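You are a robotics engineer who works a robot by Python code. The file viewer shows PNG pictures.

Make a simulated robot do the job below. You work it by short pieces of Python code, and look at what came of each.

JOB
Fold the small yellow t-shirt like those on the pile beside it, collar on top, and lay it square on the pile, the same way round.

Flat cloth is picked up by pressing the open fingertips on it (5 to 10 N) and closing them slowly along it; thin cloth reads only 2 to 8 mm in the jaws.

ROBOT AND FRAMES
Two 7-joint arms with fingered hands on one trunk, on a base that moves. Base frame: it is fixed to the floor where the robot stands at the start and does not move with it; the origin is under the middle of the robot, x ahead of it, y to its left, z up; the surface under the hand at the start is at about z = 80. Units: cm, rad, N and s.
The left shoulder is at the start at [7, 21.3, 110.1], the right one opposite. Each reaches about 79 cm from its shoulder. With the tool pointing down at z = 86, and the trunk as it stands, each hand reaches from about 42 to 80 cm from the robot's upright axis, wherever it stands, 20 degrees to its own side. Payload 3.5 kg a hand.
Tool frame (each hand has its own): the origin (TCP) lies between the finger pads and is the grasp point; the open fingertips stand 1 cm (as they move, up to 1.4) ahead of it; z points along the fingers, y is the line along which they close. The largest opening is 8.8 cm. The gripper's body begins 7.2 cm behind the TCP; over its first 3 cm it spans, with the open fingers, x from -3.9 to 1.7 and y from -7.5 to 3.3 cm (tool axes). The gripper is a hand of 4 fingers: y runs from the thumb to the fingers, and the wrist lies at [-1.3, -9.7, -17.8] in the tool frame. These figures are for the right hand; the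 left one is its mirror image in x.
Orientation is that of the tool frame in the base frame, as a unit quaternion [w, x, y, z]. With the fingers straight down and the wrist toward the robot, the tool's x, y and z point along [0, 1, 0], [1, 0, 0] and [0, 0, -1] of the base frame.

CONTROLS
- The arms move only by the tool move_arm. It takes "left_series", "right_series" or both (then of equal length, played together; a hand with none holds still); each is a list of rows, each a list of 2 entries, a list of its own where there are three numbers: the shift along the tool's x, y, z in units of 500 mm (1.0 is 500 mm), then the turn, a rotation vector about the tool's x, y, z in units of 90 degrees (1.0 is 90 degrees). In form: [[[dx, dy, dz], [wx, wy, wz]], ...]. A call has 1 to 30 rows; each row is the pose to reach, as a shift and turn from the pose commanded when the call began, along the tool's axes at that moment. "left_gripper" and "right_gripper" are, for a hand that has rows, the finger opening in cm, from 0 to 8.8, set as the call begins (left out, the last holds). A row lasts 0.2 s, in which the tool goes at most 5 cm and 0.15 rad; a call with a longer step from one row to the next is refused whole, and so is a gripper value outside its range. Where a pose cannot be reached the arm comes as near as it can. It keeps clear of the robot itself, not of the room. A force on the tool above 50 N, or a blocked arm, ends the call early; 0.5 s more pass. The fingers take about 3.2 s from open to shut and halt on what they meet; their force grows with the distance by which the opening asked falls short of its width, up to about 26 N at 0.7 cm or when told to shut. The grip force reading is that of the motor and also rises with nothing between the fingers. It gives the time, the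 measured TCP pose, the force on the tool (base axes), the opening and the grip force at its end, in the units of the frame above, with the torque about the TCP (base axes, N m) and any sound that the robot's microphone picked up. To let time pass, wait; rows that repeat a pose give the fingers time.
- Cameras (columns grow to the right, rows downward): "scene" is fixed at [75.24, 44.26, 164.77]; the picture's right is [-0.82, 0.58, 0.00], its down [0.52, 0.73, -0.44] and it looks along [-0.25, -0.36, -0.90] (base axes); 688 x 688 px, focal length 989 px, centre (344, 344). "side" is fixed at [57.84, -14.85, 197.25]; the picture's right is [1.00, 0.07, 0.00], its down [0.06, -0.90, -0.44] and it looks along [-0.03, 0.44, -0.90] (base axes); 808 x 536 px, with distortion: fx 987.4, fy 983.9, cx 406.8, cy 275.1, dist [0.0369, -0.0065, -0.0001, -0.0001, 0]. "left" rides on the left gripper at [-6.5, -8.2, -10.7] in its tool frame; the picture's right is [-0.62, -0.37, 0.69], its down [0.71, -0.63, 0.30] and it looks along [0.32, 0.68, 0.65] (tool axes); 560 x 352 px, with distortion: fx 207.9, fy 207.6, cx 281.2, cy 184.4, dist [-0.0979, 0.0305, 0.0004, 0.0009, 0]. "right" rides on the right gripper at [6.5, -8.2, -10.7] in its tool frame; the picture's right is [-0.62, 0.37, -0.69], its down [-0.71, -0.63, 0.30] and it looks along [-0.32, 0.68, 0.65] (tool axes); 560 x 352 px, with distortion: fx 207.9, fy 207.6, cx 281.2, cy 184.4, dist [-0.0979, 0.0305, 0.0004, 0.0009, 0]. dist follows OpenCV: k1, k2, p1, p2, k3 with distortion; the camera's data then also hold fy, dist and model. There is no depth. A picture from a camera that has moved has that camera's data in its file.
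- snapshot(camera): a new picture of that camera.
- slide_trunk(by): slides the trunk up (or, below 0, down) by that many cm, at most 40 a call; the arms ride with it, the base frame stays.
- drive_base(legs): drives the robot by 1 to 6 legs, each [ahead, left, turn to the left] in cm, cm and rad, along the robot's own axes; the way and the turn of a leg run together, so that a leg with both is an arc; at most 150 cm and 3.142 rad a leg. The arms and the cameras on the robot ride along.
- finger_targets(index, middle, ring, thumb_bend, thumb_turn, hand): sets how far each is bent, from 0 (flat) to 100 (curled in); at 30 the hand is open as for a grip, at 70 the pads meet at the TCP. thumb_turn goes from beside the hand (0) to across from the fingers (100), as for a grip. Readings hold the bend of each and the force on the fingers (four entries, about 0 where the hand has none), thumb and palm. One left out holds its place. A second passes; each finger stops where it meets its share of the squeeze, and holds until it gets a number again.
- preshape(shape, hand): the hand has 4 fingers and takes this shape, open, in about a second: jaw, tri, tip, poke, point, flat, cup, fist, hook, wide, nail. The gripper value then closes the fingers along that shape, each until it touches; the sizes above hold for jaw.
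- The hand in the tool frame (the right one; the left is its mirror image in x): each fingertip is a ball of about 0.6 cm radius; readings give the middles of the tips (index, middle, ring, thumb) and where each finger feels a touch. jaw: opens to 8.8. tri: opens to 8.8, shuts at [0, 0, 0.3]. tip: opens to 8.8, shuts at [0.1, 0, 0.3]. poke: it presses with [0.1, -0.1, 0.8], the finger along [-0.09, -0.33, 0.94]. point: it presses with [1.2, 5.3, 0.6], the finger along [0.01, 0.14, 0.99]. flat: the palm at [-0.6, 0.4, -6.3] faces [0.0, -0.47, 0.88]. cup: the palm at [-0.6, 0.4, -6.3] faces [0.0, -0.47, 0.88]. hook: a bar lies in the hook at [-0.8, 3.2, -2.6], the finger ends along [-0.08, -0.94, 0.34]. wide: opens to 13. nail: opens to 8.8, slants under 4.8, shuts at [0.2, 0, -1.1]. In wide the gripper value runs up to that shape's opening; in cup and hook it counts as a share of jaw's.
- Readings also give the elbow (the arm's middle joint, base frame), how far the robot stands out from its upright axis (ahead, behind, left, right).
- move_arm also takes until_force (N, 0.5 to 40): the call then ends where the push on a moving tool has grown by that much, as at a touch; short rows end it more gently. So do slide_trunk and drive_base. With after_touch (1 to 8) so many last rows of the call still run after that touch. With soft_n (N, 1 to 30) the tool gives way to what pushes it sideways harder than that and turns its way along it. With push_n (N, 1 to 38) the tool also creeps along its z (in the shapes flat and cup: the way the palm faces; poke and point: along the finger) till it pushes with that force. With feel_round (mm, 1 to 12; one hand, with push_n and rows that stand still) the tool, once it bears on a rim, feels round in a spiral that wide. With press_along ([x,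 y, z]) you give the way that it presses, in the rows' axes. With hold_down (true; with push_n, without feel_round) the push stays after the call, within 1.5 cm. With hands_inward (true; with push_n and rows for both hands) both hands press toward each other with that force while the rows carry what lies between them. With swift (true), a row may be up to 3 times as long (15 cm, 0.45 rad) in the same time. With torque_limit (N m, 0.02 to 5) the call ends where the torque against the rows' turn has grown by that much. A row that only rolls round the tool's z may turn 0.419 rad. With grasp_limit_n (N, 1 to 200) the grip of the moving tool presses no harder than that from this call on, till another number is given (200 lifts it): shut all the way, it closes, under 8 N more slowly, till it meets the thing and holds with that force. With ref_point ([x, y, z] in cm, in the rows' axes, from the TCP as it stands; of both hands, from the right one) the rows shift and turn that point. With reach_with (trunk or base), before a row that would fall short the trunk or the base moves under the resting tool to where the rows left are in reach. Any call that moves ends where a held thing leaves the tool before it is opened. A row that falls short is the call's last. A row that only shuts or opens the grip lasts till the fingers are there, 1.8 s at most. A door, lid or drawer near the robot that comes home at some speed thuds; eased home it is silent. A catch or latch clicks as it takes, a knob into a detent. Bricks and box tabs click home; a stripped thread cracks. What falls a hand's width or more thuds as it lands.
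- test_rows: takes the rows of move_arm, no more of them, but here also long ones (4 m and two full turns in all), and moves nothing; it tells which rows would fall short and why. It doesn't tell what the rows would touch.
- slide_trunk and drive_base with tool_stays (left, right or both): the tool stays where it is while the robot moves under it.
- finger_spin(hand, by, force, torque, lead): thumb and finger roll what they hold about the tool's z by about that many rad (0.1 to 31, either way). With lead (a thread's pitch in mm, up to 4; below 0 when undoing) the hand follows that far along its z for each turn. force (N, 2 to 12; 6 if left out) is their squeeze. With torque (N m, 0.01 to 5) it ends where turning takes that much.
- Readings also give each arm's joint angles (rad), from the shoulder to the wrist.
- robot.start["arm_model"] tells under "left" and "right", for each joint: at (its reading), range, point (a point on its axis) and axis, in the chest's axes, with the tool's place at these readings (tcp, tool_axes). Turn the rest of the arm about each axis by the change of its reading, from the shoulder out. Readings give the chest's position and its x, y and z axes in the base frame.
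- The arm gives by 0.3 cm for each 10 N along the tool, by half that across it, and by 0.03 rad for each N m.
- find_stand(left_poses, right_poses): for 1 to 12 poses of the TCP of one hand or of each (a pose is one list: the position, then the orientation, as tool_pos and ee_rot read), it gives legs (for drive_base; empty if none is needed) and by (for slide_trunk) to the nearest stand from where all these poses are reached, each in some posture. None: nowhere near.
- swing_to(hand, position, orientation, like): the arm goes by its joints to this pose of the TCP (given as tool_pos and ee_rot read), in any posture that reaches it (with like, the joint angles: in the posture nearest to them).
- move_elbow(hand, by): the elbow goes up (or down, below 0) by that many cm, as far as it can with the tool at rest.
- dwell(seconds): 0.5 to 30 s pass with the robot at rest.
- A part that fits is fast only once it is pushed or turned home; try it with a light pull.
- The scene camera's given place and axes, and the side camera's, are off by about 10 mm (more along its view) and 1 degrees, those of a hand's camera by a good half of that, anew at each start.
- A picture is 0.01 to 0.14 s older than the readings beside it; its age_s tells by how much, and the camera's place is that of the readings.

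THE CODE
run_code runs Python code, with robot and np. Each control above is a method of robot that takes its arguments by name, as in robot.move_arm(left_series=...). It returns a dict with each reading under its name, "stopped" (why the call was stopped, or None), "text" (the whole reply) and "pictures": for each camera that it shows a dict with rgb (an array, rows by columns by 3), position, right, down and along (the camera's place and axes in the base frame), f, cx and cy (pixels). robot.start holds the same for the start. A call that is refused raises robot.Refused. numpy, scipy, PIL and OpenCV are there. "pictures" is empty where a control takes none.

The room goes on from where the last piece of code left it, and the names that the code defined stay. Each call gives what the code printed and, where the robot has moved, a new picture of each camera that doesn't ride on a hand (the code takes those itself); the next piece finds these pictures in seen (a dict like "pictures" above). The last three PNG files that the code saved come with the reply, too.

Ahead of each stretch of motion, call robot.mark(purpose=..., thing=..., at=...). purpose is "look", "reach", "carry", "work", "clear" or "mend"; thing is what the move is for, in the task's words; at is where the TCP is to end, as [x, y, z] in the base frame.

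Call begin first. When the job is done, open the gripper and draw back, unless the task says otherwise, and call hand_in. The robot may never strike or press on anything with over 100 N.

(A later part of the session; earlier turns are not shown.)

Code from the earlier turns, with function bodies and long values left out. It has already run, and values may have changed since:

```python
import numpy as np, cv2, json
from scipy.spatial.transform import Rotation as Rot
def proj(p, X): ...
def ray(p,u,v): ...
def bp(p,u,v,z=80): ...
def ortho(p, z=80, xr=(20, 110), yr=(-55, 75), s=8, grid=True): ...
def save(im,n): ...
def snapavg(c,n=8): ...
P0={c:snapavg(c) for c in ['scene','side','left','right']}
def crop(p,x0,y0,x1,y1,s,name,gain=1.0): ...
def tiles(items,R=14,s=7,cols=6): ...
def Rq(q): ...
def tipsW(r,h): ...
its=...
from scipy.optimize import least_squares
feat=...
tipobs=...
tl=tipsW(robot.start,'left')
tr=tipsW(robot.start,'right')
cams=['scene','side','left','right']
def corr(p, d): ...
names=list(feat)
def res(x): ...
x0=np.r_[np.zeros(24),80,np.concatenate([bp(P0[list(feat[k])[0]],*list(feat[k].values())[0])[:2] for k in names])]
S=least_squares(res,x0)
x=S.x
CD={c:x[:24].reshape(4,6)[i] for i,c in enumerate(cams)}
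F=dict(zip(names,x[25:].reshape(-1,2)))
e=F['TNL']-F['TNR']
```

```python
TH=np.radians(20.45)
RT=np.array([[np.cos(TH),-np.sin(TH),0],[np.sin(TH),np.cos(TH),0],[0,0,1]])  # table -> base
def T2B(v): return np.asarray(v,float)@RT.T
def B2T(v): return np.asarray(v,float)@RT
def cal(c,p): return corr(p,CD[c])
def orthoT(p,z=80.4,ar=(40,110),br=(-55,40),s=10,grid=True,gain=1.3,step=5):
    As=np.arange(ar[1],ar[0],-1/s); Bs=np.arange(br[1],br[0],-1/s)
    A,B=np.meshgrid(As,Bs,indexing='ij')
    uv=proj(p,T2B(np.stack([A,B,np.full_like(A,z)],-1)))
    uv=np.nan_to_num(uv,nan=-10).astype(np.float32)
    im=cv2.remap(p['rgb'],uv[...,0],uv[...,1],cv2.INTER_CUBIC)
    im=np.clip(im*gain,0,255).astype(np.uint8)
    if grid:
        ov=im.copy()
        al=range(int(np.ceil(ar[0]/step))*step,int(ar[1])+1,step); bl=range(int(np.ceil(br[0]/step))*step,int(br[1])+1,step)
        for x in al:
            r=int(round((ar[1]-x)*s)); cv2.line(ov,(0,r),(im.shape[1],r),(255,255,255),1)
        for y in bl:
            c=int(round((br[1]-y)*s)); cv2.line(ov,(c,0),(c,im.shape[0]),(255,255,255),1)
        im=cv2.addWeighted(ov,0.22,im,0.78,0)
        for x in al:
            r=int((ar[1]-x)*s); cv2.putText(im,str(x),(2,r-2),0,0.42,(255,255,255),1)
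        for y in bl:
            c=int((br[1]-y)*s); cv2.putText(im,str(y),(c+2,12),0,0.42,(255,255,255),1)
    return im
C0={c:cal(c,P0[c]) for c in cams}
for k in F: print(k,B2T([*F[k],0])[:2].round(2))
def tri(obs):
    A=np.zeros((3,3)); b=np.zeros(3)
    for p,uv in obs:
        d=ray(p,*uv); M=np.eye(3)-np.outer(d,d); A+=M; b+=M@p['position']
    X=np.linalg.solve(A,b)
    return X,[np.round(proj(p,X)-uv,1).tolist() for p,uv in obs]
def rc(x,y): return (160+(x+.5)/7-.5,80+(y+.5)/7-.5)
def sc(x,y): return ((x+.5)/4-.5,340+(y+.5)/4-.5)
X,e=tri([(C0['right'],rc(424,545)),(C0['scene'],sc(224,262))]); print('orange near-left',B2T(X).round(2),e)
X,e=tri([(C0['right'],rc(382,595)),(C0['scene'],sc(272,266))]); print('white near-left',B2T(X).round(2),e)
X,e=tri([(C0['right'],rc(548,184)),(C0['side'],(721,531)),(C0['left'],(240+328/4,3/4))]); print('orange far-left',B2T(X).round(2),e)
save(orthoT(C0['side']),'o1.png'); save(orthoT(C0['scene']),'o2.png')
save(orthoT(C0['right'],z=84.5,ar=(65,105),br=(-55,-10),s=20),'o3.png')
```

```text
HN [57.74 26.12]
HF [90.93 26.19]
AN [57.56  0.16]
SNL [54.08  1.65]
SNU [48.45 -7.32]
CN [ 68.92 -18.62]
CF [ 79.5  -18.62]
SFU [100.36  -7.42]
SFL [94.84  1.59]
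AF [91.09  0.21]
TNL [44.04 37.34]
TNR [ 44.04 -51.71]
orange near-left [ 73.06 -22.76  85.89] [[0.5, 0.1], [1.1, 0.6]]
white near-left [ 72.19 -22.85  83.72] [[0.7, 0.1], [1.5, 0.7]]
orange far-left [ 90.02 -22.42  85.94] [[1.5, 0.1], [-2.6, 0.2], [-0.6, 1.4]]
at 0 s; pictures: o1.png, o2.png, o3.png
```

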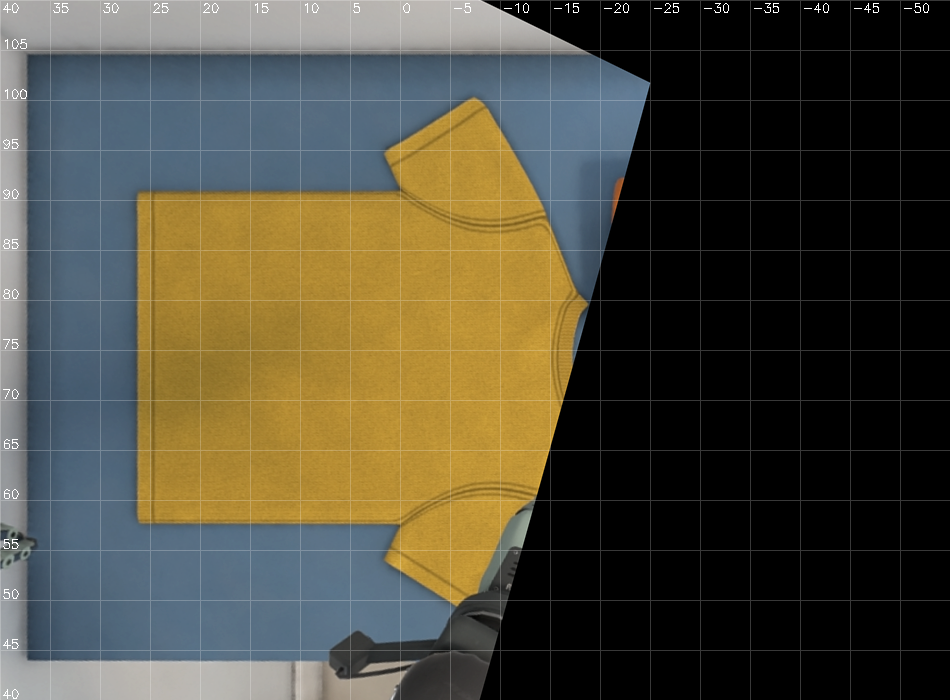

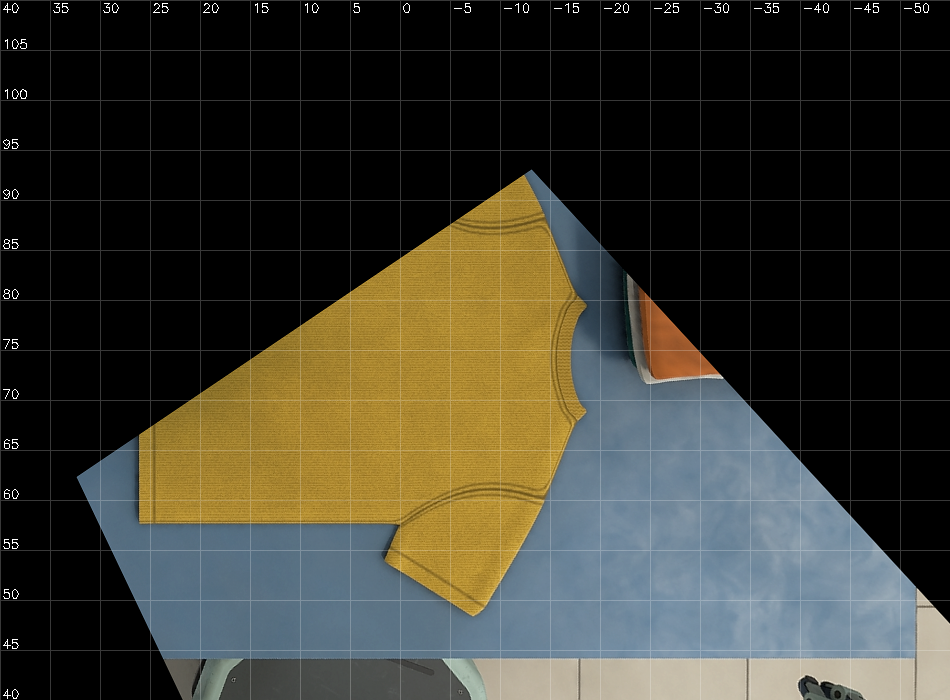

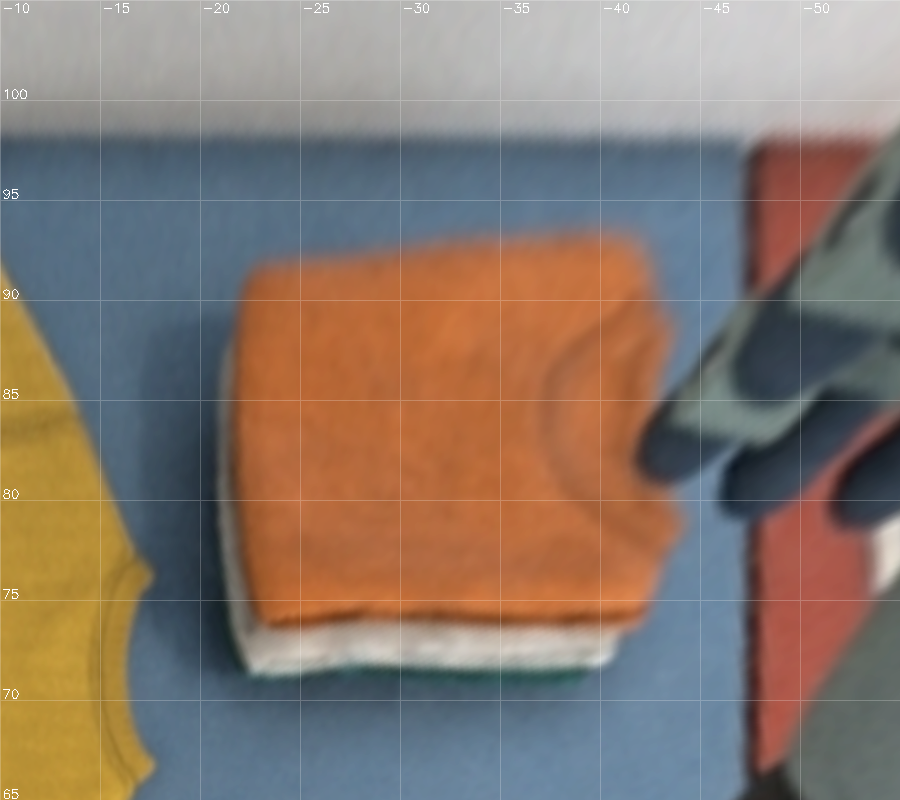

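```python
AM=robot.start['arm_model']
def rotm(ax,t):
    ax=np.asarray(ax,float); ax=ax/np.linalg.norm(ax); K=np.array([[0,-ax[2],ax[1]],[ax[2],0,-ax[0]],[-ax[1],ax[0],0]])
    return np.eye(3)+np.sin(t)*K+(1-np.cos(t))*K@K
def fk(h,q):
    m=AM[h]; R=np.eye(3); t=np.zeros(3); pts=[]; axs=[]
    for i in range(7):
        p=np.array(m['point'][i]); a=np.array(m['axis'][i])
        pts.append(R@p+t); axs.append(R@a)
        Ri=rotm(a,q[i]-m['at'][i]); t=R@(p-Ri@p)+t; R=R@Ri
    return R@np.array(m['tcp'])+t, R@np.array(m['tool_axes']).T, np.array(pts), np.array(axs)
def Rz(a): return rotm([0,0,1],a)
RD=np.array([[0,1,0],[1,0,0],[0,0,-1]],float).T
def RtoolT(yaw,pitch=0,roll=0):
    # table frame; yaw about z (deg); pitch>0: fingers tip toward tool +y; roll about tool y
    return Rz(np.radians(yaw))@RD@rotm([1,0,0],-np.radians(pitch))@rotm([0,1,0],np.radians(roll))
def ik(h,p,R,q0,it=80,qpref=None):
    rng=np.array(AM[h]['range']); lo=rng[:,0]+0.04; hi=rng[:,1]-0.04; q=np.clip(np.array(q0,float),lo,hi)
    for k in range(it):
        tp,tR,pts,axs=fk(h,q)
        e=np.r_[(p-tp)/30,Rot.from_matrix(R@tR.T).as_rotvec()]
        if np.linalg.norm(e)<2e-4: break
        J=np.vstack([np.cross(axs,tp-pts).T/30,axs.T]); free=np.ones(7)
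        for _ in range(3):
            Jf=J*free; dq=Jf.T@np.linalg.solve(Jf@Jf.T+1e-3*np.eye(6),e)
            bad=((q<=lo+1e-6)&(dq<0))|((q>=hi-1e-6)&(dq>0))
            if not bad.any(): break
            free[bad]=0
        dq*=min(1,0.3/np.abs(dq).max()); q=np.clip(q+dq,lo,hi)
    return q,np.linalg.norm(e[:3])*30,np.linalg.norm(e[3:]),pts
def toChest(stand,pT,RTl):
    a,b,hd,z=stand; Rc=Rz(np.radians(hd)); o=np.array([a,b,z])+Rc@[0.5,0,0]
    return Rc.T@(np.array(pT,float)-o),Rc.T@RTl,Rc,o
def ikT(h,stand,pT,RTl,q0=None):
    p,R,Rc,o=toChest(stand,pT,RTl)
    q,ep,er,pts=ik(h,p,R,AM[h]['at'] if q0 is None else q0)
    return q,ep,er,pts@Rc.T+o
r=robot.start
for h in ['left','right']:
    tp,tR,pts,axs=fk(h,r[h+'_joint angles']); print(h,B2T(pts+r['chest position']).round(1).tolist())
# wall and base geometry
for uv in [(207,413),(254,403),(203,391),(250,381)]: print('baseboard',uv,B2T(bp(C0['side'],*uv,z=0)).round(1),B2T(bp(C0['side'],*uv,z=8)).round(1))
for uv in [(430,290),(498,330)]: print('left cam baseboard',B2T(bp(C0['left'],*uv,z=0)).round(1))
for z in (15,20,25,30):
    print(z,[bp(C0['scene'],*uv,z=z)[:2].round(0).tolist() for uv in [(396,277),(432,194),(494,156),(570,152),(538,212),(632,310),(640,424),(688,385)]])
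for h,p in [('left',(59.5,24,80.5)),('right',(51,-6,80.5)),('left',(89,24,80.5)),('right',(97.5,-6,80.5))]:
  for a0 in (0,8,14,20):
    out=[]
    for yaw in range(-120,121,30):
        q,ep,er,pts=ikT(h,(a0,2,0,110),p,RtoolT(yaw))
        out.append('%4d:%s'%(yaw,'ok' if ep<.1 and er<.01 else '--'))
    print(h,p,a0,' '.join(out))
```

```text
left [[11.6, 11.2, 110.1], [14.0, 17.5, 110.1], [17.9, 15.6, 117.8], [28.6, 13.6, 135.6], [35.8, 31.9, 125.0], [41.0, 30.7, 120.1], [44.1, 29.6, 115.7]]
right [[1.5, -16.1, 110.1], [-0.9, -22.4, 110.1], [4.1, -23.8, 117.2], [17.8, -25.4, 132.9], [37.1, -14.2, 132.5], [42.9, -16.9, 129.1], [46.0, -18.0, 124.8]]
baseboard (207, 413) [30.  36.7  0. ] [30.8 33.8  8. ]
baseboard (254, 403) [39.7 36.3  0. ] [40.1 33.4  8. ]
baseboard (203, 391) [30.1 41.6  0. ] [30.9 38.6  8. ]
baseboard (250, 381) [39.9 41.2  0. ] [40.3 38.1  8. ]
left cam baseboard [51.1 39.8  0. ]
left cam baseboard [30.  38.5  0. ]
15 [[19.0, -19.0], [3.0, -29.0], [-11.0, -29.0], [-23.0, -22.0], [-10.0, -15.0], [-10.0, 9.0], [3.0, 25.0], [-8.0, 24.0]]
20 [[21.0, -17.0], [6.0, -27.0], [-8.0, -27.0], [-20.0, -20.0], [-7.0, -13.0], [-7.0, 10.0], [6.0, 26.0], [-5.0, 25.0]]
25 [[23.0, -15.0], [8.0, -24.0], [-5.0, -24.0], [-16.0, -18.0], [-4.0, -11.0], [-4.0, 11.0], [8.0, 26.0], [-2.0, 26.0]]
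30 [[24.0, -13.0], [10.0, -22.0], [-2.0, -22.0], [-13.0, -15.0], [-1.0, -9.0], [-1.0, 12.0], [10.0, 27.0], [0.0, 26.0]]
left (59.5, 24, 80.5) 0 -120:--  -90:ok  -60:ok  -30:ok    0:ok   30:ok   60:ok   90:ok  120:ok
left (59.5, 24, 80.5) 8 -120:ok  -90:ok  -60:ok  -30:ok    0:ok   30:ok   60:ok   90:ok  120:ok
left (59.5, 24, 80.5) 14 -120:ok  -90:ok  -60:ok  -30:ok    0:ok   30:ok   60:ok   90:ok  120:ok
left (59.5, 24, 80.5) 20 -120:ok  -90:ok  -60:ok  -30:ok    0:ok   30:ok   60:ok   90:ok  120:ok
right (51, -6, 80.5) 0 -120:--  -90:--  -60:ok  -30:ok    0:ok   30:ok   60:ok   90:ok  120:ok
right (51, -6, 80.5) 8 -120:ok  -90:ok  -60:ok  -30:ok    0:ok   30:ok   60:ok   90:ok  120:ok
right (51, -6, 80.5) 14 -120:ok  -90:ok  -60:ok  -30:ok    0:ok   30:ok   60:ok   90:ok  120:ok
right (51, -6, 80.5) 20 -120:ok  -90:ok  -60:ok  -30:ok    0:--   30:--   60:--   90:ok  120:ok
left (89, 24, 80.5) 0 -120:--  -90:--  -60:--  -30:--    0:--   30:--   60:--   90:--  120:--
left (89, 24, 80.5) 8 -120:--  -90:--  -60:--  -30:--    0:--   30:--   60:--   90:--  120:--
left (89, 24, 80.5) 14 -120:--  -90:--  -60:--  -30:--    0:--   30:--   60:--   90:--  120:--
left (89, 24, 80.5) 20 -120:--  -90:--  -60:--  -30:ok    0:ok   30:ok   60:ok   90:--  120:--
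right (97.5, -6, 80.5) 0 -120:--  -90:--  -60:--  -30:--    0:--   30:--   60:--   90:--  120:--
right (97.5, -6, 80.5) 8 -120:--  -90:--  -60:--  -30:--    0:--   30:--   60:--   90:--  120:--
right (97.5, -6, 80.5) 14 -120:--  -90:--  -60:--  -30:--    0:--   30:--   60:--   90:--  120:--
right (97.5, -6, 80.5) 20 -120:--  -90:--  -60:--  -30:--    0:--   30:--   60:--   90:--  120:--
at 0 s; pictures: none, as the robot has not moved
```

```python
last=dict(robot.start)
def upd(r):
    global last
    last=r; return r
def poseT(h,r=None):
    r=r or last
    return B2T(r[h+'_tool_pos']), RT.T@Rq(r[h+'_ee_rot'])
def standNow(r=None):
    r=r or last; x,y,hd=r['robot x, y, heading']; ab=B2T([x,y,0])
    return (ab[0],ab[1],np.degrees(hd-TH),r['chest position'][2])
def rows(h,path):
    p0,R0=poseT(h); out=[]
    for p,R in path:
        out.append([(R0.T@(np.array(p,float)-p0)/50).tolist(),(Rot.from_matrix(R0.T@R).as_rotvec()/(np.pi/2)).tolist()])
    return out
def asNow(stand,p,R):
    s=standNow(); M=Rz(np.radians(s[2]-stand[2]))
    return M@(np.array(p,float)-[stand[0],stand[1],0])+[s[0],s[1],0], M@R
def slerp(R0,R1,t): return R0@Rot.from_rotvec(t*Rot.from_matrix(R0.T@R1).as_rotvec()).as_matrix()
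def ease(n): 
    t=np.arange(1,n+1)/n; return 0.5-0.5*np.cos(np.pi*t)
def bez(pts,t):
    pts=[np.array(p,float) for p in pts]
    while len(pts)>1: pts=[(1-t)*a+t*b for a,b in zip(pts[:-1],pts[1:])]
    return pts[0]
def goto(h,p,R,n,via=()):
    p0,R0=poseT(h)
    return [(bez([p0,*via,p],t),slerp(R0,R,t)) for t in ease(n)]
def armpts(h,r=None):
    r=r or last; tp,tR,pts,axs=fk(h,r[h+'_joint angles']); A=np.array(r['chest axes']).T
    return B2T(pts@A.T+r['chest position'])
def show(r=None):
    r=r or last
    print('t',r['t'],'stopped',r['stopped'],'stand',np.round(standNow(r),1))
    for h in ['left','right']:
        p,R=poseT(h,r); ap=armpts(h,r)
        print(h,'p',p.round(2),'y',R[:,1].round(2),'z',R[:,2].round(2),'F',B2T(r[h+'_contact_force']).round(1),'w',r[h+'_gripper_width'],'gf',r[h+'_gripper_force'],'ff',r[h+'_finger forces'])
        print('   tips',r[h+'_fingertips'],'q',np.round(r[h+'_joint angles'],2).tolist(),'elbow',ap[3].round(0),'j5',ap[4].round(0))
def tipsT(h,r=None): return B2T(tipsW(r or last,h))
def mark(purpose,thing,pT): robot.mark(purpose=purpose,thing=thing,at=[round(float(v),1) for v in T2B(pT)])
def test(L=None,R=None,stand=None):
    kw={}
    for h,path in (('left',L),('right',R)):
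        if path is not None:
            if stand is not None: path=[asNow(stand,*x) for x in path]
            kw[h+'_series']=rows(h,path)
    return robot.test_rows(**kw)
def move(L=None,R=None,**kw):
    if L is not None: kw['left_series']=rows('left',L)
    if R is not None: kw['right_series']=rows('right',R)
    return upd(robot.move_arm(**kw))
Ln=[((60.3,23.3,90),RtoolT(0)),((60.3,23.3,80.8),RtoolT(0)),((64.5,23.3,85),RtoolT(0,-20)),((68,23.3,82.8),RtoolT(0,-35)),((73,23.3,88),RtoolT(0,-35))]
Rn=[((51.5,-6.9,90),RtoolT(0)),((51.5,-6.9,80.8),RtoolT(0)),((65,-6.9,92),RtoolT(0,-12)),((77,-6.9,82.8),RtoolT(0,-25)),((82,-6.9,88),RtoolT(0,-15))]
for st in [(10,0,0),(12,0,5),(12,2,10),(14,2,10),(16,2,10)]:
    r=test(Ln,Rn,st); print(st,r['text'])
```

```text
(10, 0, 0) right hand would fall short: row 4, 5 (row 4: the arm is stretched; short by 1.2 cm and 0.017 rad; no clear posture reaches the last pose from here; it does with the base 10.0 cm ahead and 0.0 to the left; it does with the tool turned by [0.349, -0.367, -0.105] rad about the base axes; with reach_with the robot looks for a place from which the rows are in reach)
left fingertips at the last pose, as now bent (base frame): [[66.9, 22.7, 85.2], [66.9, 24.1, 85.0], [67.1, 25.5, 85.3], [58.8, 23.2, 90.9]]
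right fingertips at the last pose, as now bent (base frame): [[76.6, -6.4, 86.6], [76.7, -7.8, 86.5], [76.8, -9.2, 86.8], [67.1, -6.9, 89.3]]
(12, 0, 5) every row is in reach
left fingertips at the last pose, as now bent (base frame): [[66.6, 17.0, 85.2], [66.7, 18.4, 85.0], [67.0, 19.7, 85.3], [58.6, 18.2, 90.9]]
right fingertips at the last pose, as now bent (base frame): [[73.8, -12.9, 86.6], [73.7, -14.3, 86.5], [73.7, -15.7, 86.8], [64.2, -12.6, 89.3]]
(12, 2, 10) left hand would fall short: row 5 (row 5: the arm is stretched; short by 1.1 cm and 0.0 rad; no clear posture reaches the last pose from here; it does with the base 10.0 cm ahead and 0.0 to the left; it does with the tool turned by [-0.052, -0.262, 0.0] rad about the base axes; with reach_with the robot looks for a place from which the rows are in reach)
right hand would fall short: row 1, 2 (row 1: joint 4 at its end (1 is at the shoulder); short by 3.4 cm and 0.017 rad; another posture of the arm reaches the last pose; with reach_with the robot looks for a place from which the rows are in reach)
left fingertips at the last pose, as now bent (base frame): [[67.4, 9.1, 85.1], [67.7, 10.5, 85.0], [68.1, 11.9, 85.3], [59.6, 11.0, 90.9]]
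right fingertips at the last pose, as now bent (base frame): [[72.0, -21.2, 86.6], [71.8, -22.6, 86.5], [71.7, -24.0, 86.8], [62.5, -20.1, 89.2]]
(14, 2, 10) right hand would fall short: row 1, 2 (row 1: joint 4 at its end (1 is at the shoulder); short by 5.6 cm and 0.017 rad; another posture of the arm reaches the last pose; with reach_with the robot looks for a place from which the rows are in reach)
left fingertips at the last pose, as now bent (base frame): [[65.5, 9.5, 85.1], [65.7, 10.9, 85.0], [66.2, 12.2, 85.3], [57.6, 11.4, 90.9]]
right fingertips at the last pose, as now bent (base frame): [[70.0, -20.9, 86.6], [69.9, -22.3, 86.5], [69.7, -23.7, 86.7], [60.6, -19.7, 89.2]]
(16, 2, 10) right hand would fall short: row 1, 2, 3 (row 1: joint 4 at its end (1 is at the shoulder); short by 7.5 cm and 0.035 rad; another posture of the arm reaches the last pose; with reach_with the robot looks for a place from which the rows are in reach)
left fingertips at the last pose, as now bent (base frame): [[63.5, 9.8, 85.1], [63.8, 11.2, 85.0], [64.2, 12.6, 85.3], [55.7, 11.8, 90.9]]
right fingertips at the last pose, as now bent (base frame): [[68.1, -20.5, 86.6], [67.9, -21.9, 86.5], [67.7, -23.3, 86.7], [58.6, -19.4, 89.2]]
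at 0 s; pictures: scene, side
```

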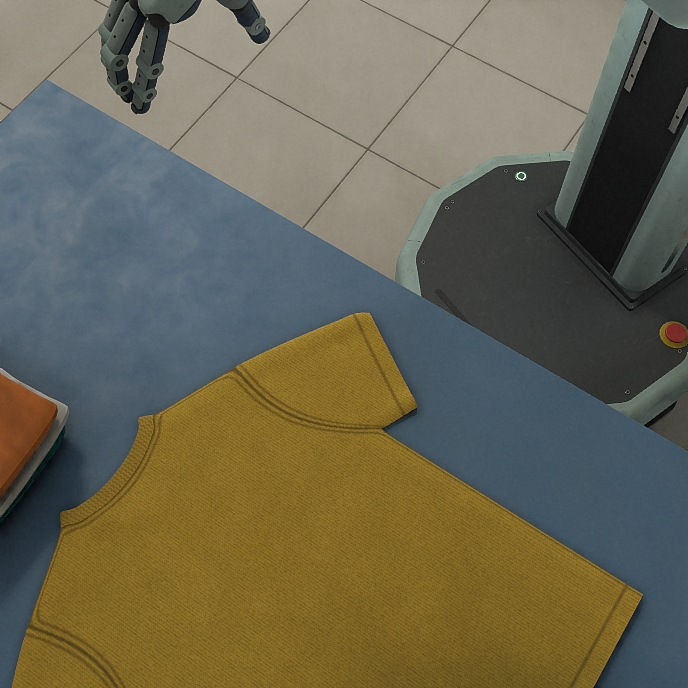

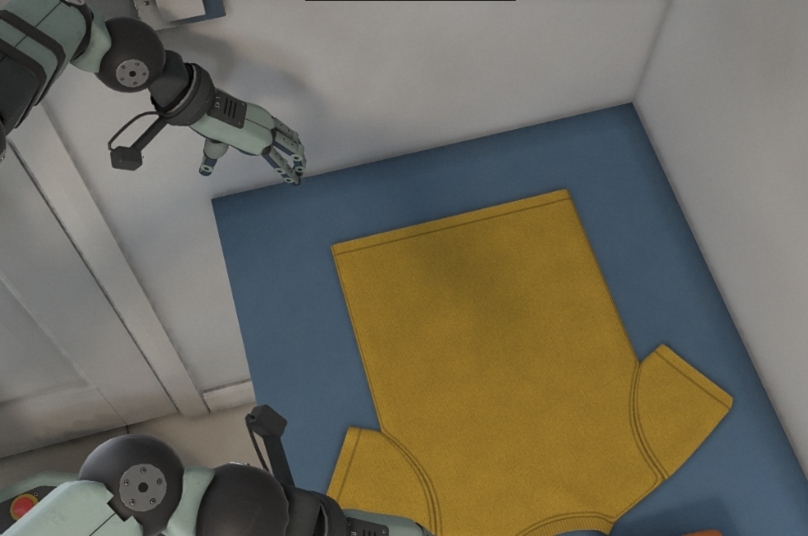

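```python
S1=(12,0,4.5)
Lh=((60.3,23.3,87.5),RtoolT(0)); Rh=((51.5,-6.9,87.5),RtoolT(0))
Lp=asNow(S1,*Lh); Rp=asNow(S1,*Rh); print(Lp[0],Rp[0])
L=goto('left',*Lp,13); R=goto('right',*Rp,13)
print(test(L,R)['text'].split('\n')[0])
mark('reach','near side of the yellow t-shirt (hem corner and sleeve)',Lh[0])
move(L,R,left_gripper=4.0,right_gripper=4.0); show()
s=standNow()
for h in ['left','right']:
    ap=armpts(h); M=Rz(np.radians(S1[2]-s[2]))
    print(h,'after drive',((ap-[s[0],s[1],0])@M.T+[S1[0],S1[1],0]).round(0).tolist())
P1={c:snapavg(c,4) for c in ['left','right']}
save(cv2.resize(np.clip(P1['right']['rgb']*1.4,0,255).astype(np.uint8),None,fx=2,fy=2,interpolation=cv2.INTER_CUBIC),'r1.png')
```

```text
[53.72280103  0.7987397  87.5       ] [ 32.95757106 -22.82932041  87.5       ]
every row is in reach
t 3.8 stopped None stand [ 1.000e-01  2.000e-01 -2.060e+01  1.101e+02]
left p [53.55  0.78 87.65] y [ 0.91 -0.42  0.  ] z [-0. -0. -1.] F [ 0.3  0.3 -0.2] w 3.99 gf 0.1 ff [0.0, 0.0, 0.0, 0.0, 0.0, 0.0]
   tips [[-0.5, 2.61, 0.33], [0.94, 2.58, 0.32], [2.32, 2.61, -0.07], [0.01, -2.64, 0.24]] q [2.48, -0.2, -0.2, 2.14, -0.31, 0.3, -0.01] elbow [ 31.   5. 131.] j5 [ 43.   7. 112.]
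right p [ 32.83 -22.87  87.52] y [ 0.91 -0.42 -0.  ] z [ 0.  0. -1.] F [0.  0.1 0. ] w 3.95 gf 0.1 ff [0.0, 0.0, 0.0, 0.1, 0.1, 0.0]
   tips [[0.44, 2.56, 0.26], [-0.89, 2.54, 0.35], [-2.34, 2.63, -0.08], [0.06, -2.63, 0.33]] q [2.33, 0.13, 0.88, 2.47, 1.07, 0.41, 0.7] elbow [ 20. -32. 129.] j5 [ 22. -17. 112.]
left after drive [[18.0, 15.0, 110.0], [17.0, 21.0, 110.0], [23.0, 20.0, 117.0], [38.0, 18.0, 131.0], [48.0, 24.0, 112.0], [50.0, 24.0, 106.0], [53.0, 24.0, 101.0]]
right after drive [[20.0, -14.0, 110.0], [21.0, -21.0, 110.0], [27.0, -22.0, 116.0], [44.0, -21.0, 129.0], [39.0, -7.0, 112.0], [41.0, -9.0, 105.0], [45.0, -8.0, 101.0]]
at 4 s; pictures: scene, side, r1.png
```

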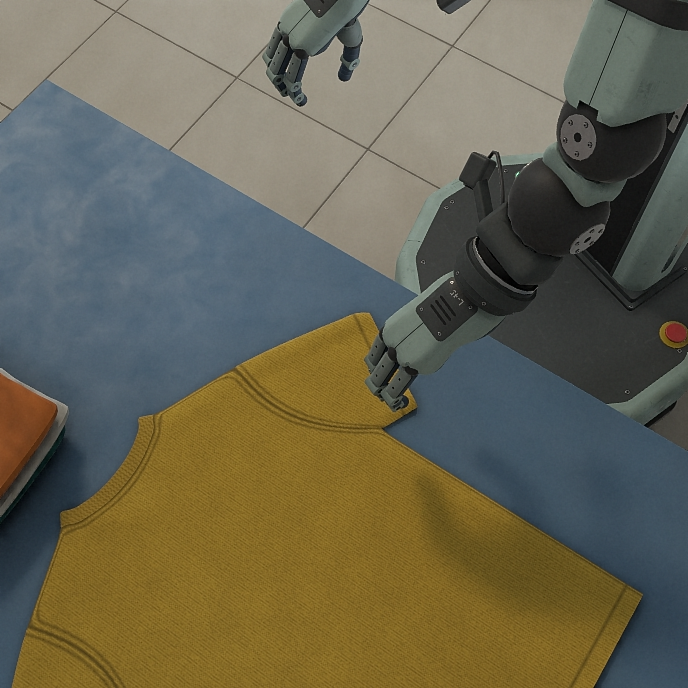

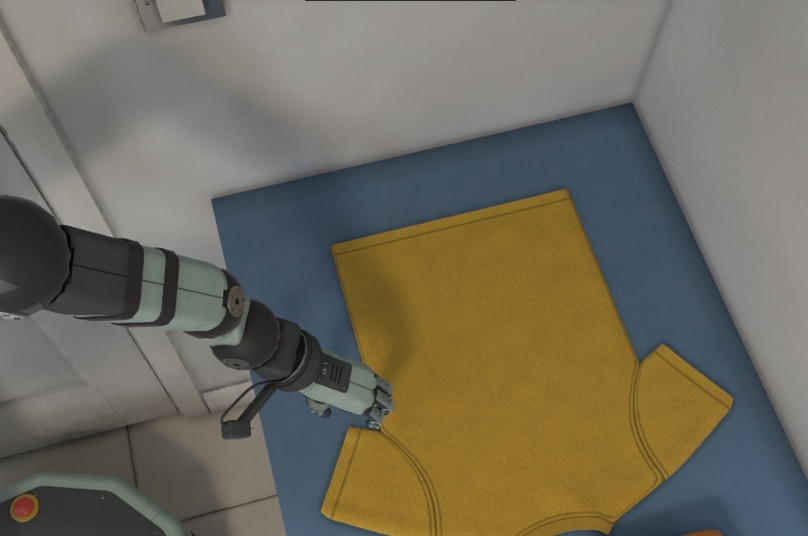

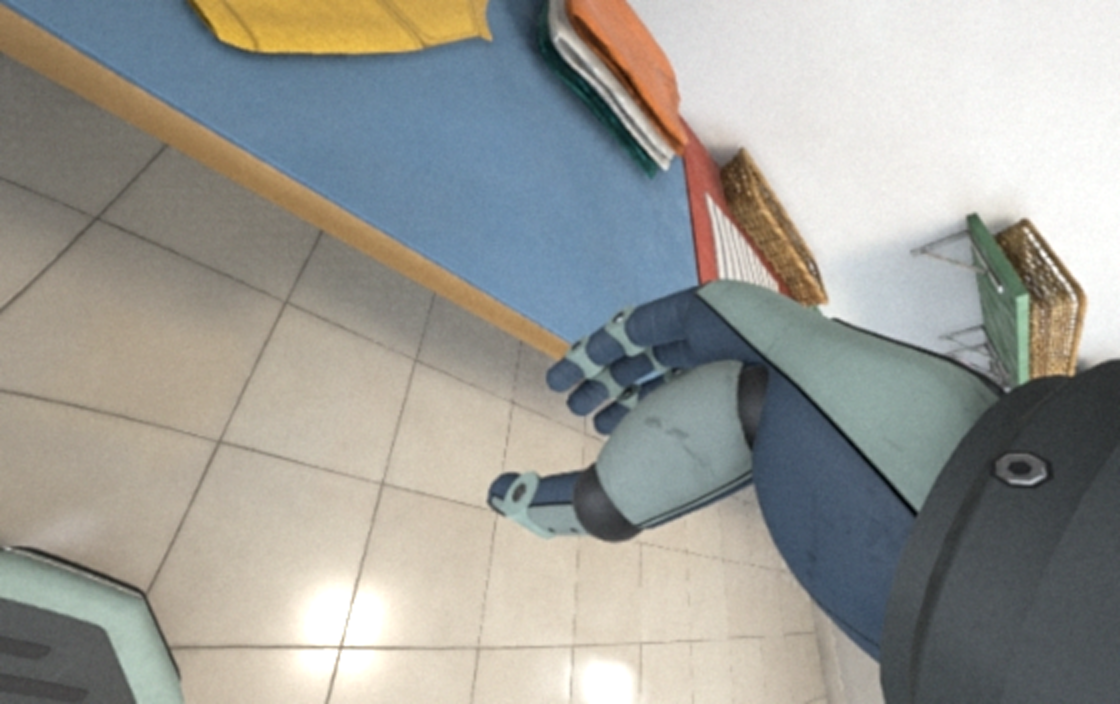

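```python
np.set_printoptions(suppress=True,linewidth=160)
def leg(S):
    s=standNow(); th=np.radians(S[2]-s[2]); d=(Rz(-np.radians(s[2]))@[S[0]-s[0],S[1]-s[1],0])[:2]
    if abs(th)>1e-4:
        V=np.array([[np.sin(th),-(1-np.cos(th))],[1-np.cos(th),np.sin(th)]])/th; d=np.linalg.solve(V,d)
    return [float(d[0]),float(d[1]),float(th)]
print(leg(S1))
upd(robot.drive_base(legs=[leg(S1)])); show()
P2={c:snapavg(c,4) for c in cams}
def overlay(c,p,s=2,pts=(),gain=1.3):
    q=cal(c,p); im=cv2.resize(np.clip(p['rgb']*gain,0,255).astype(np.uint8),None,fx=s,fy=s,interpolation=cv2.INTER_CUBIC)
    for X,col in [(t,(255,0,0)) for h in ['left','right'] for t in tipsW(last,h)]+[(T2B(x),(0,255,0)) for x in pts]:
        uv=proj(q,X)
        if np.all(np.isfinite(uv)) and np.abs(uv).max()<3000: cv2.drawMarker(im,tuple(int(round((v+.5)*s-.5)) for v in uv),col,cv2.MARKER_CROSS,9,1)
    return im
FT={k:B2T([*F[k],80.4 if k[0]!='T' else 80]) for k in F}
save(overlay('left',P2['left'],pts=FT.values()),'l.png'); save(overlay('right',P2['right'],pts=FT.values()),'r.png')
save(overlay('scene',P2['scene'],s=2,pts=FT.values())[300:1300,300:],'s.png')
```

```text
[11.899157317246035, 1.5216922180343286, 0.4374596483725852]
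t 6.0 stopped None stand [ 11.5  -0.3   4.3 110.1]
left p [60.14 23.13 87.63] y [ 1. -0. -0.] z [-0. -0. -1.] F [ 0.1  0.2 -0.4] w 3.99 gf 0.0 ff [0.0, 0.0, 0.0, 0.0, 0.0, 0.0]
   tips [[-0.5, 2.61, 0.33], [0.94, 2.58, 0.32], [2.32, 2.61, -0.07], [0.01, -2.64, 0.24]] q [2.48, -0.2, -0.2, 2.14, -0.31, 0.3, -0.01] elbow [ 38.  18. 131.] j5 [ 48.  24. 112.]
right p [51.31 -7.05 87.55] y [ 1. -0. -0.] z [-0.  0. -1.] F [ 0.1 -0.1  0. ] w 3.95 gf 0.1 ff [0.0, 0.0, 0.0, 0.0, 0.1, 0.1]
   tips [[0.44, 2.56, 0.26], [-0.89, 2.54, 0.35], [-2.34, 2.63, -0.08], [0.06, -2.63, 0.33]] q [2.33, 0.13, 0.88, 2.47, 1.07, 0.41, 0.7] elbow [ 43. -21. 129.] j5 [ 39.  -7. 112.]
at 6 s; pictures: scene, side, l.png, r.png, s.png
```

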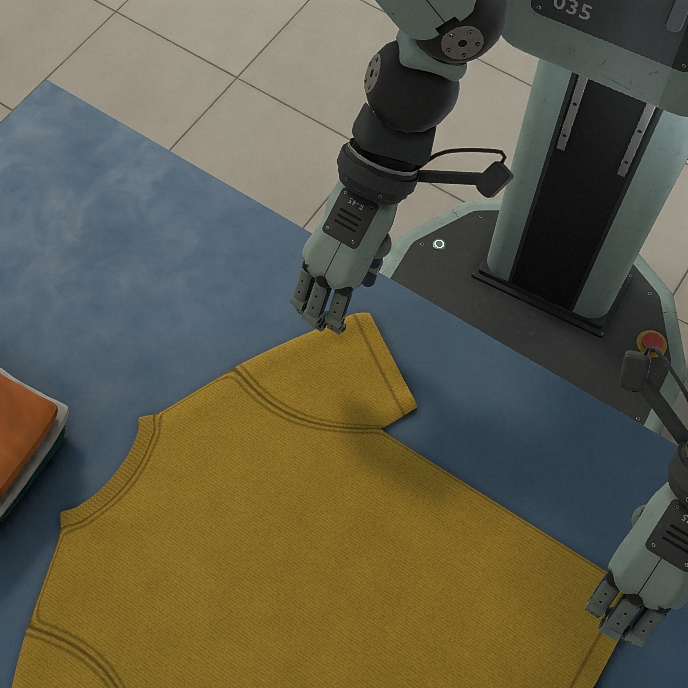

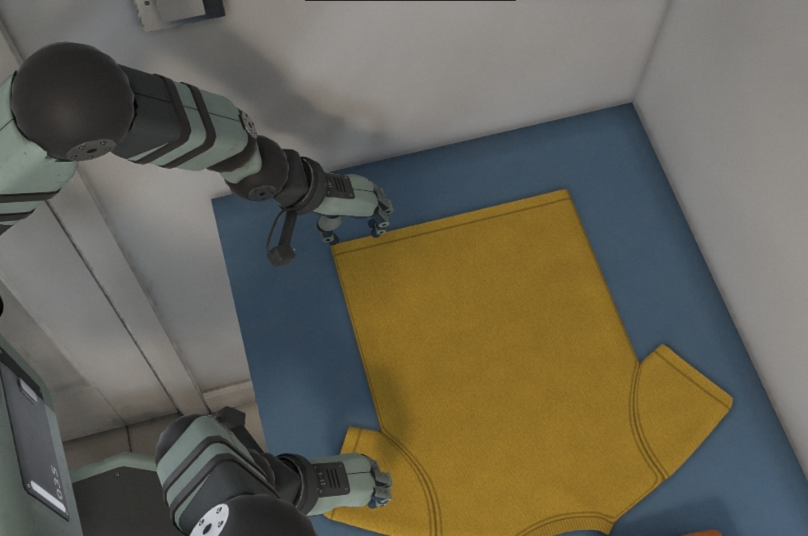

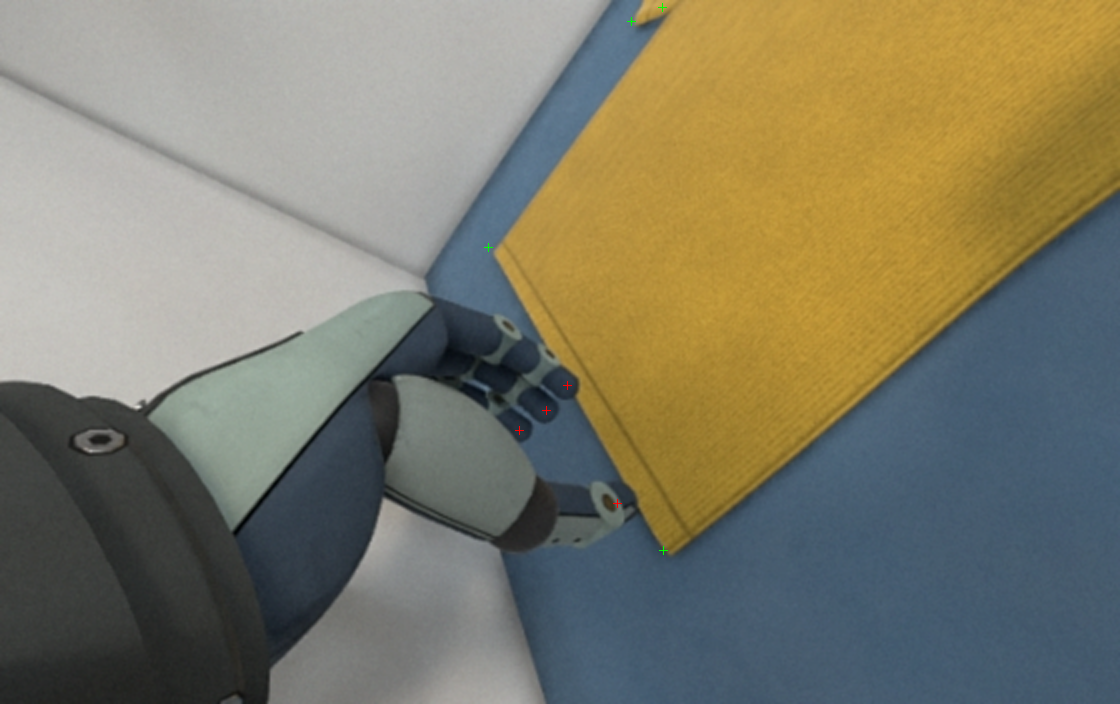

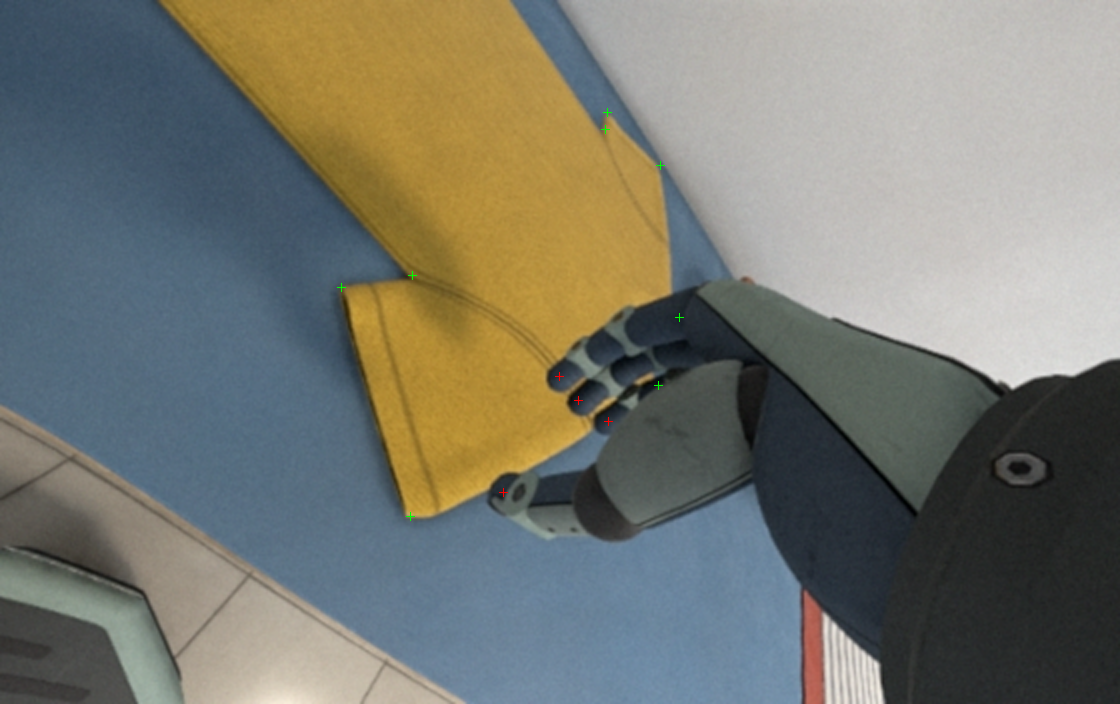

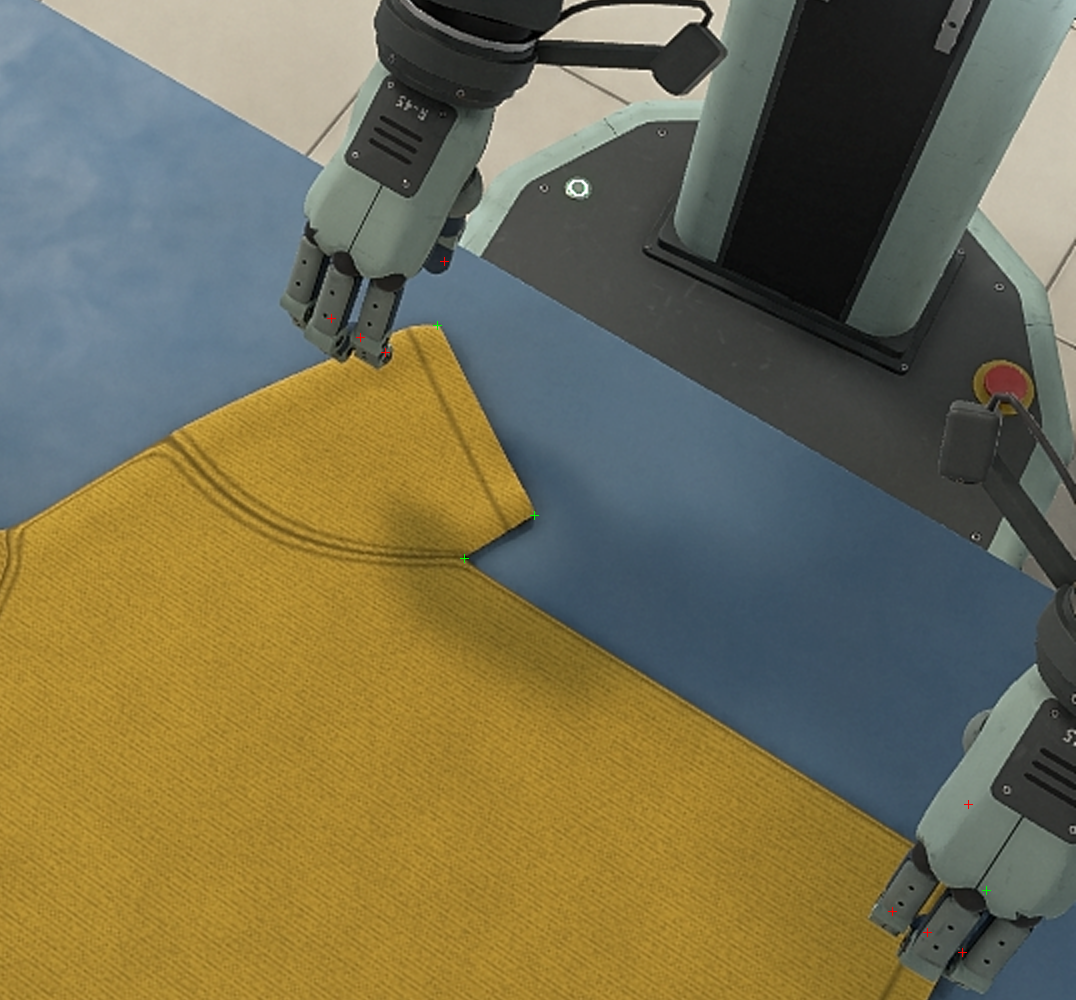

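```python
Lg=np.array([60.6,23.0,82.1]); Rg=np.array([51.8,-6.9,82.1])
mark('reach','near side of the yellow t-shirt (hem corner and sleeve)',[60.6,23,81.2])
move(goto('left',Lg,RtoolT(0),5),goto('right',Rg,RtoolT(0),5))
z=[[[0,0,0],[0,0,0]]]
upd(robot.move_arm(left_series=z*7,right_series=z*7,push_n=7)); show(); print(last['text'][:600])
P3={c:snapavg(c,3) for c in ['left','right']}
def handpair(Pd,name,box=None,s=3,gain=1.3):
    L=Pd['left']['rgb'][110:330,200:420]; R=Pd['right']['rgb'][110:330,140:360]
    save(cv2.resize(np.clip(np.hstack([L,R])*gain,0,255).astype(np.uint8),None,fx=s,fy=s,interpolation=cv2.INTER_CUBIC),name)
handpair(P3,'h.png')
```

```text
t 9.1 stopped None stand [ 11.5  -0.3   4.3 110. ]
left p [60.62 22.97 80.59] y [1. 0. 0.] z [ 0. -0. -1.] F [-0.8  0.4  8.7] w 4.03 gf 0.1 ff [0.0, 0.0, 0.0, 0.0, 0.1, 0.0]
   tips [[-0.5, 2.61, 0.33], [0.94, 2.58, 0.32], [2.32, 2.61, -0.07], [0.01, -2.64, 0.24]] q [2.25, -0.14, -0.14, 2.05, -0.21, 0.44, -0.02] elbow [ 42.  20. 126.] j5 [ 49.  24. 106.]
right p [51.85 -6.86 81.11] y [ 1. -0.  0.] z [ 0.    0.01 -1.  ] F [-0.1  0.8  6.7] w 3.99 gf 0.0 ff [0.0, 0.0, 0.1, 0.1, 0.1, 0.1]
   tips [[0.44, 2.56, 0.26], [-0.89, 2.54, 0.35], [-2.34, 2.63, -0.08], [-0.01, -2.59, 0.21]] q [2.11, 0.02, 0.76, 2.37, 1.05, 0.61, 0.72] elbow [ 47. -18. 123.] j5 [ 41.  -6. 106.]
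t: 9.1
left_tool_pos: [48.77, 42.7, 80.59]
left_ee_rot: [0.002, 0.57, 0.822, 0.0]
left_contact_force: [-0.9, 0.1, 8.7]
left_mean force: [-0.19, 0.2, 1.46]
left_moment: [-0.06, 0.09, 0.01]
left_gripper_width: 4.03
left_gripper_force: 0.1
left_shape: jaw
left_bend: [52.0, 52.0, 52.0, 50.0, 100.0]
left_finger forces: [0.0, 0.0, 0.0, 0.0, 0.1, 0.0]
left_fingertips: [[-0.5, 2.61, 0.33], [0.94, 2.58, 0.32], [2.32, 2.61, -0.07], [0.01, -2.64, 0.24]]
left_joint angles: [2.246, -0.138, -0.138, 2.046, -0.211, 0.445, -0.016]
left_elbow: [32.5, 33.3, 126.22]
right_tool_pos: [50.98, 11.69, 81.11]
right_ee_
at 9 s; pictures: scene, side, h.png
```

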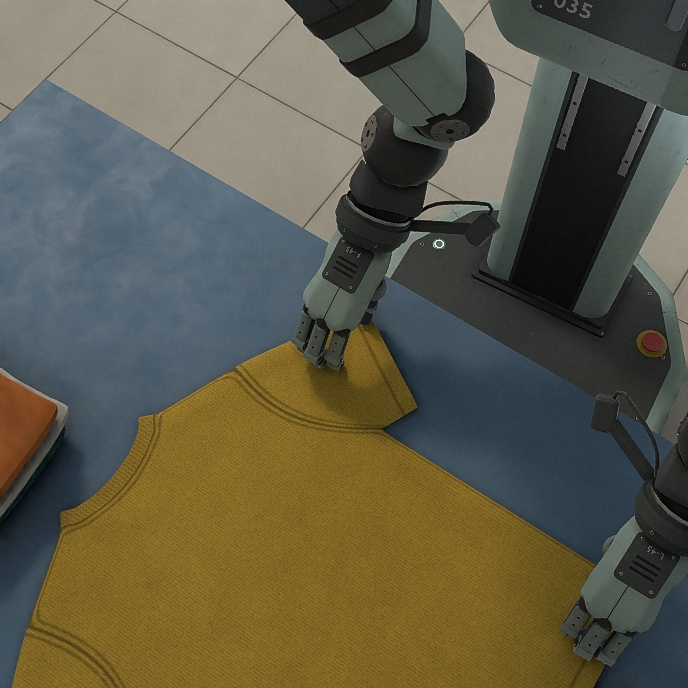

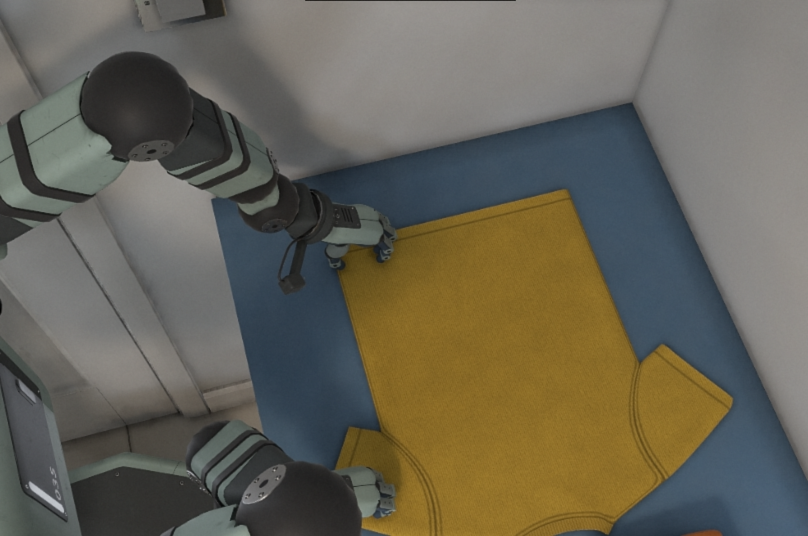

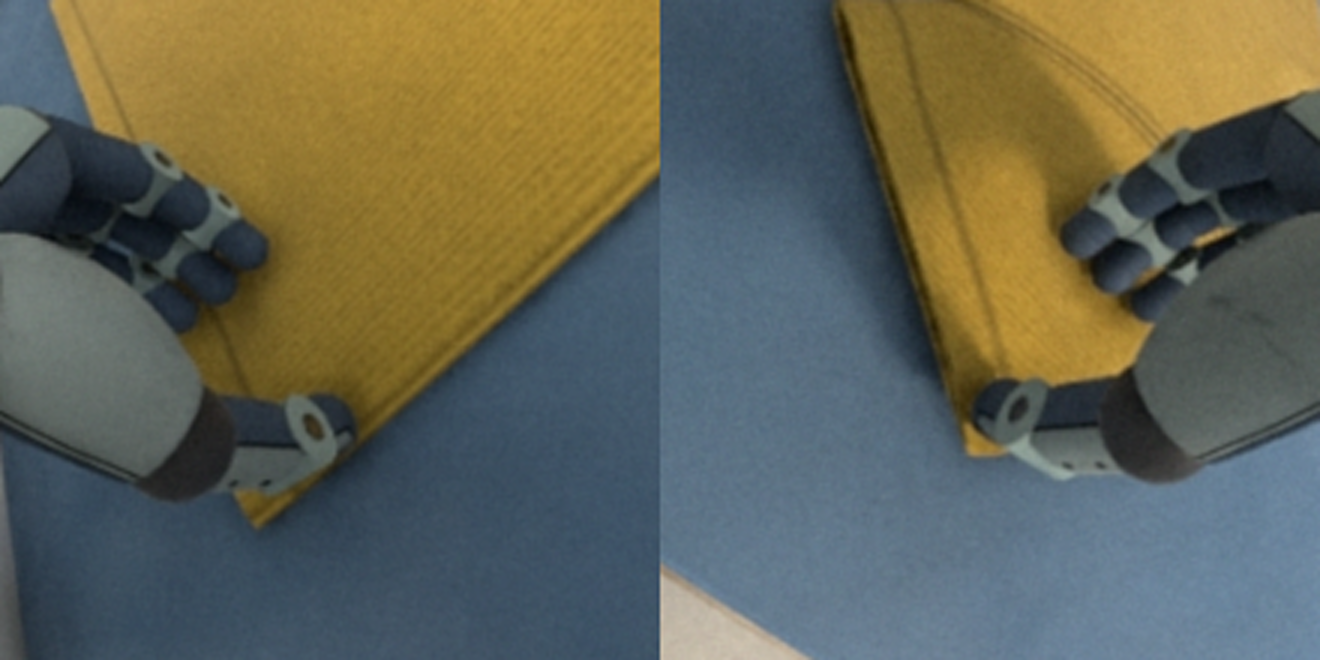

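```python
mark('work','yellow t-shirt: pinch the near hem corner and sleeve',[62.3,23,80.7])
ser=[[[0,1.7*min(1,(i+1)/7)/50,0],[0,0,0]] for i in range(10)]
upd(robot.move_arm(left_series=ser,right_series=ser,left_gripper=0,right_gripper=0,push_n=7)); show()
P4={c:snapavg(c,3) for c in ['left','right']}
handpair(P4,'h.png')
```

```text
t 11.6 stopped None stand [ 11.5  -0.3   4.3 110. ]
left p [62.33 23.   80.61] y [ 1. -0.  0.] z [ 0. -0. -1.] F [-1.3  0.3  6.4] w 0.0 gf 25.9 ff [0.1, 0.1, 0.0, 0.0, 0.0, 0.1]
   tips [[-0.56, 0.36, 0.39], [0.72, 0.08, 0.23], [2.34, -0.25, 0.1], [0.07, -0.99, 0.33]] q [2.23, -0.14, -0.14, 1.98, -0.2, 0.39, -0.0] elbow [ 42.  20. 126.] j5 [ 50.  24. 106.]
right p [53.58 -6.85 81.19] y [ 1. -0.  0.] z [ 0.    0.01 -1.  ] F [-0.3 -0.6  7.1] w 0.0 gf 26.1 ff [0.1, 0.1, 0.1, 0.0, 0.0, 0.0]
   tips [[0.62, 0.29, 0.31], [-0.78, 0.2, 0.44], [-2.36, -0.13, 0.07], [-0.01, -0.64, 0.38]] q [2.11, 0.08, 0.74, 2.31, 1.0, 0.59, 0.61] elbow [ 47. -19. 123.] j5 [ 43.  -6. 106.]
at 12 s; pictures: scene, side, h.png
```

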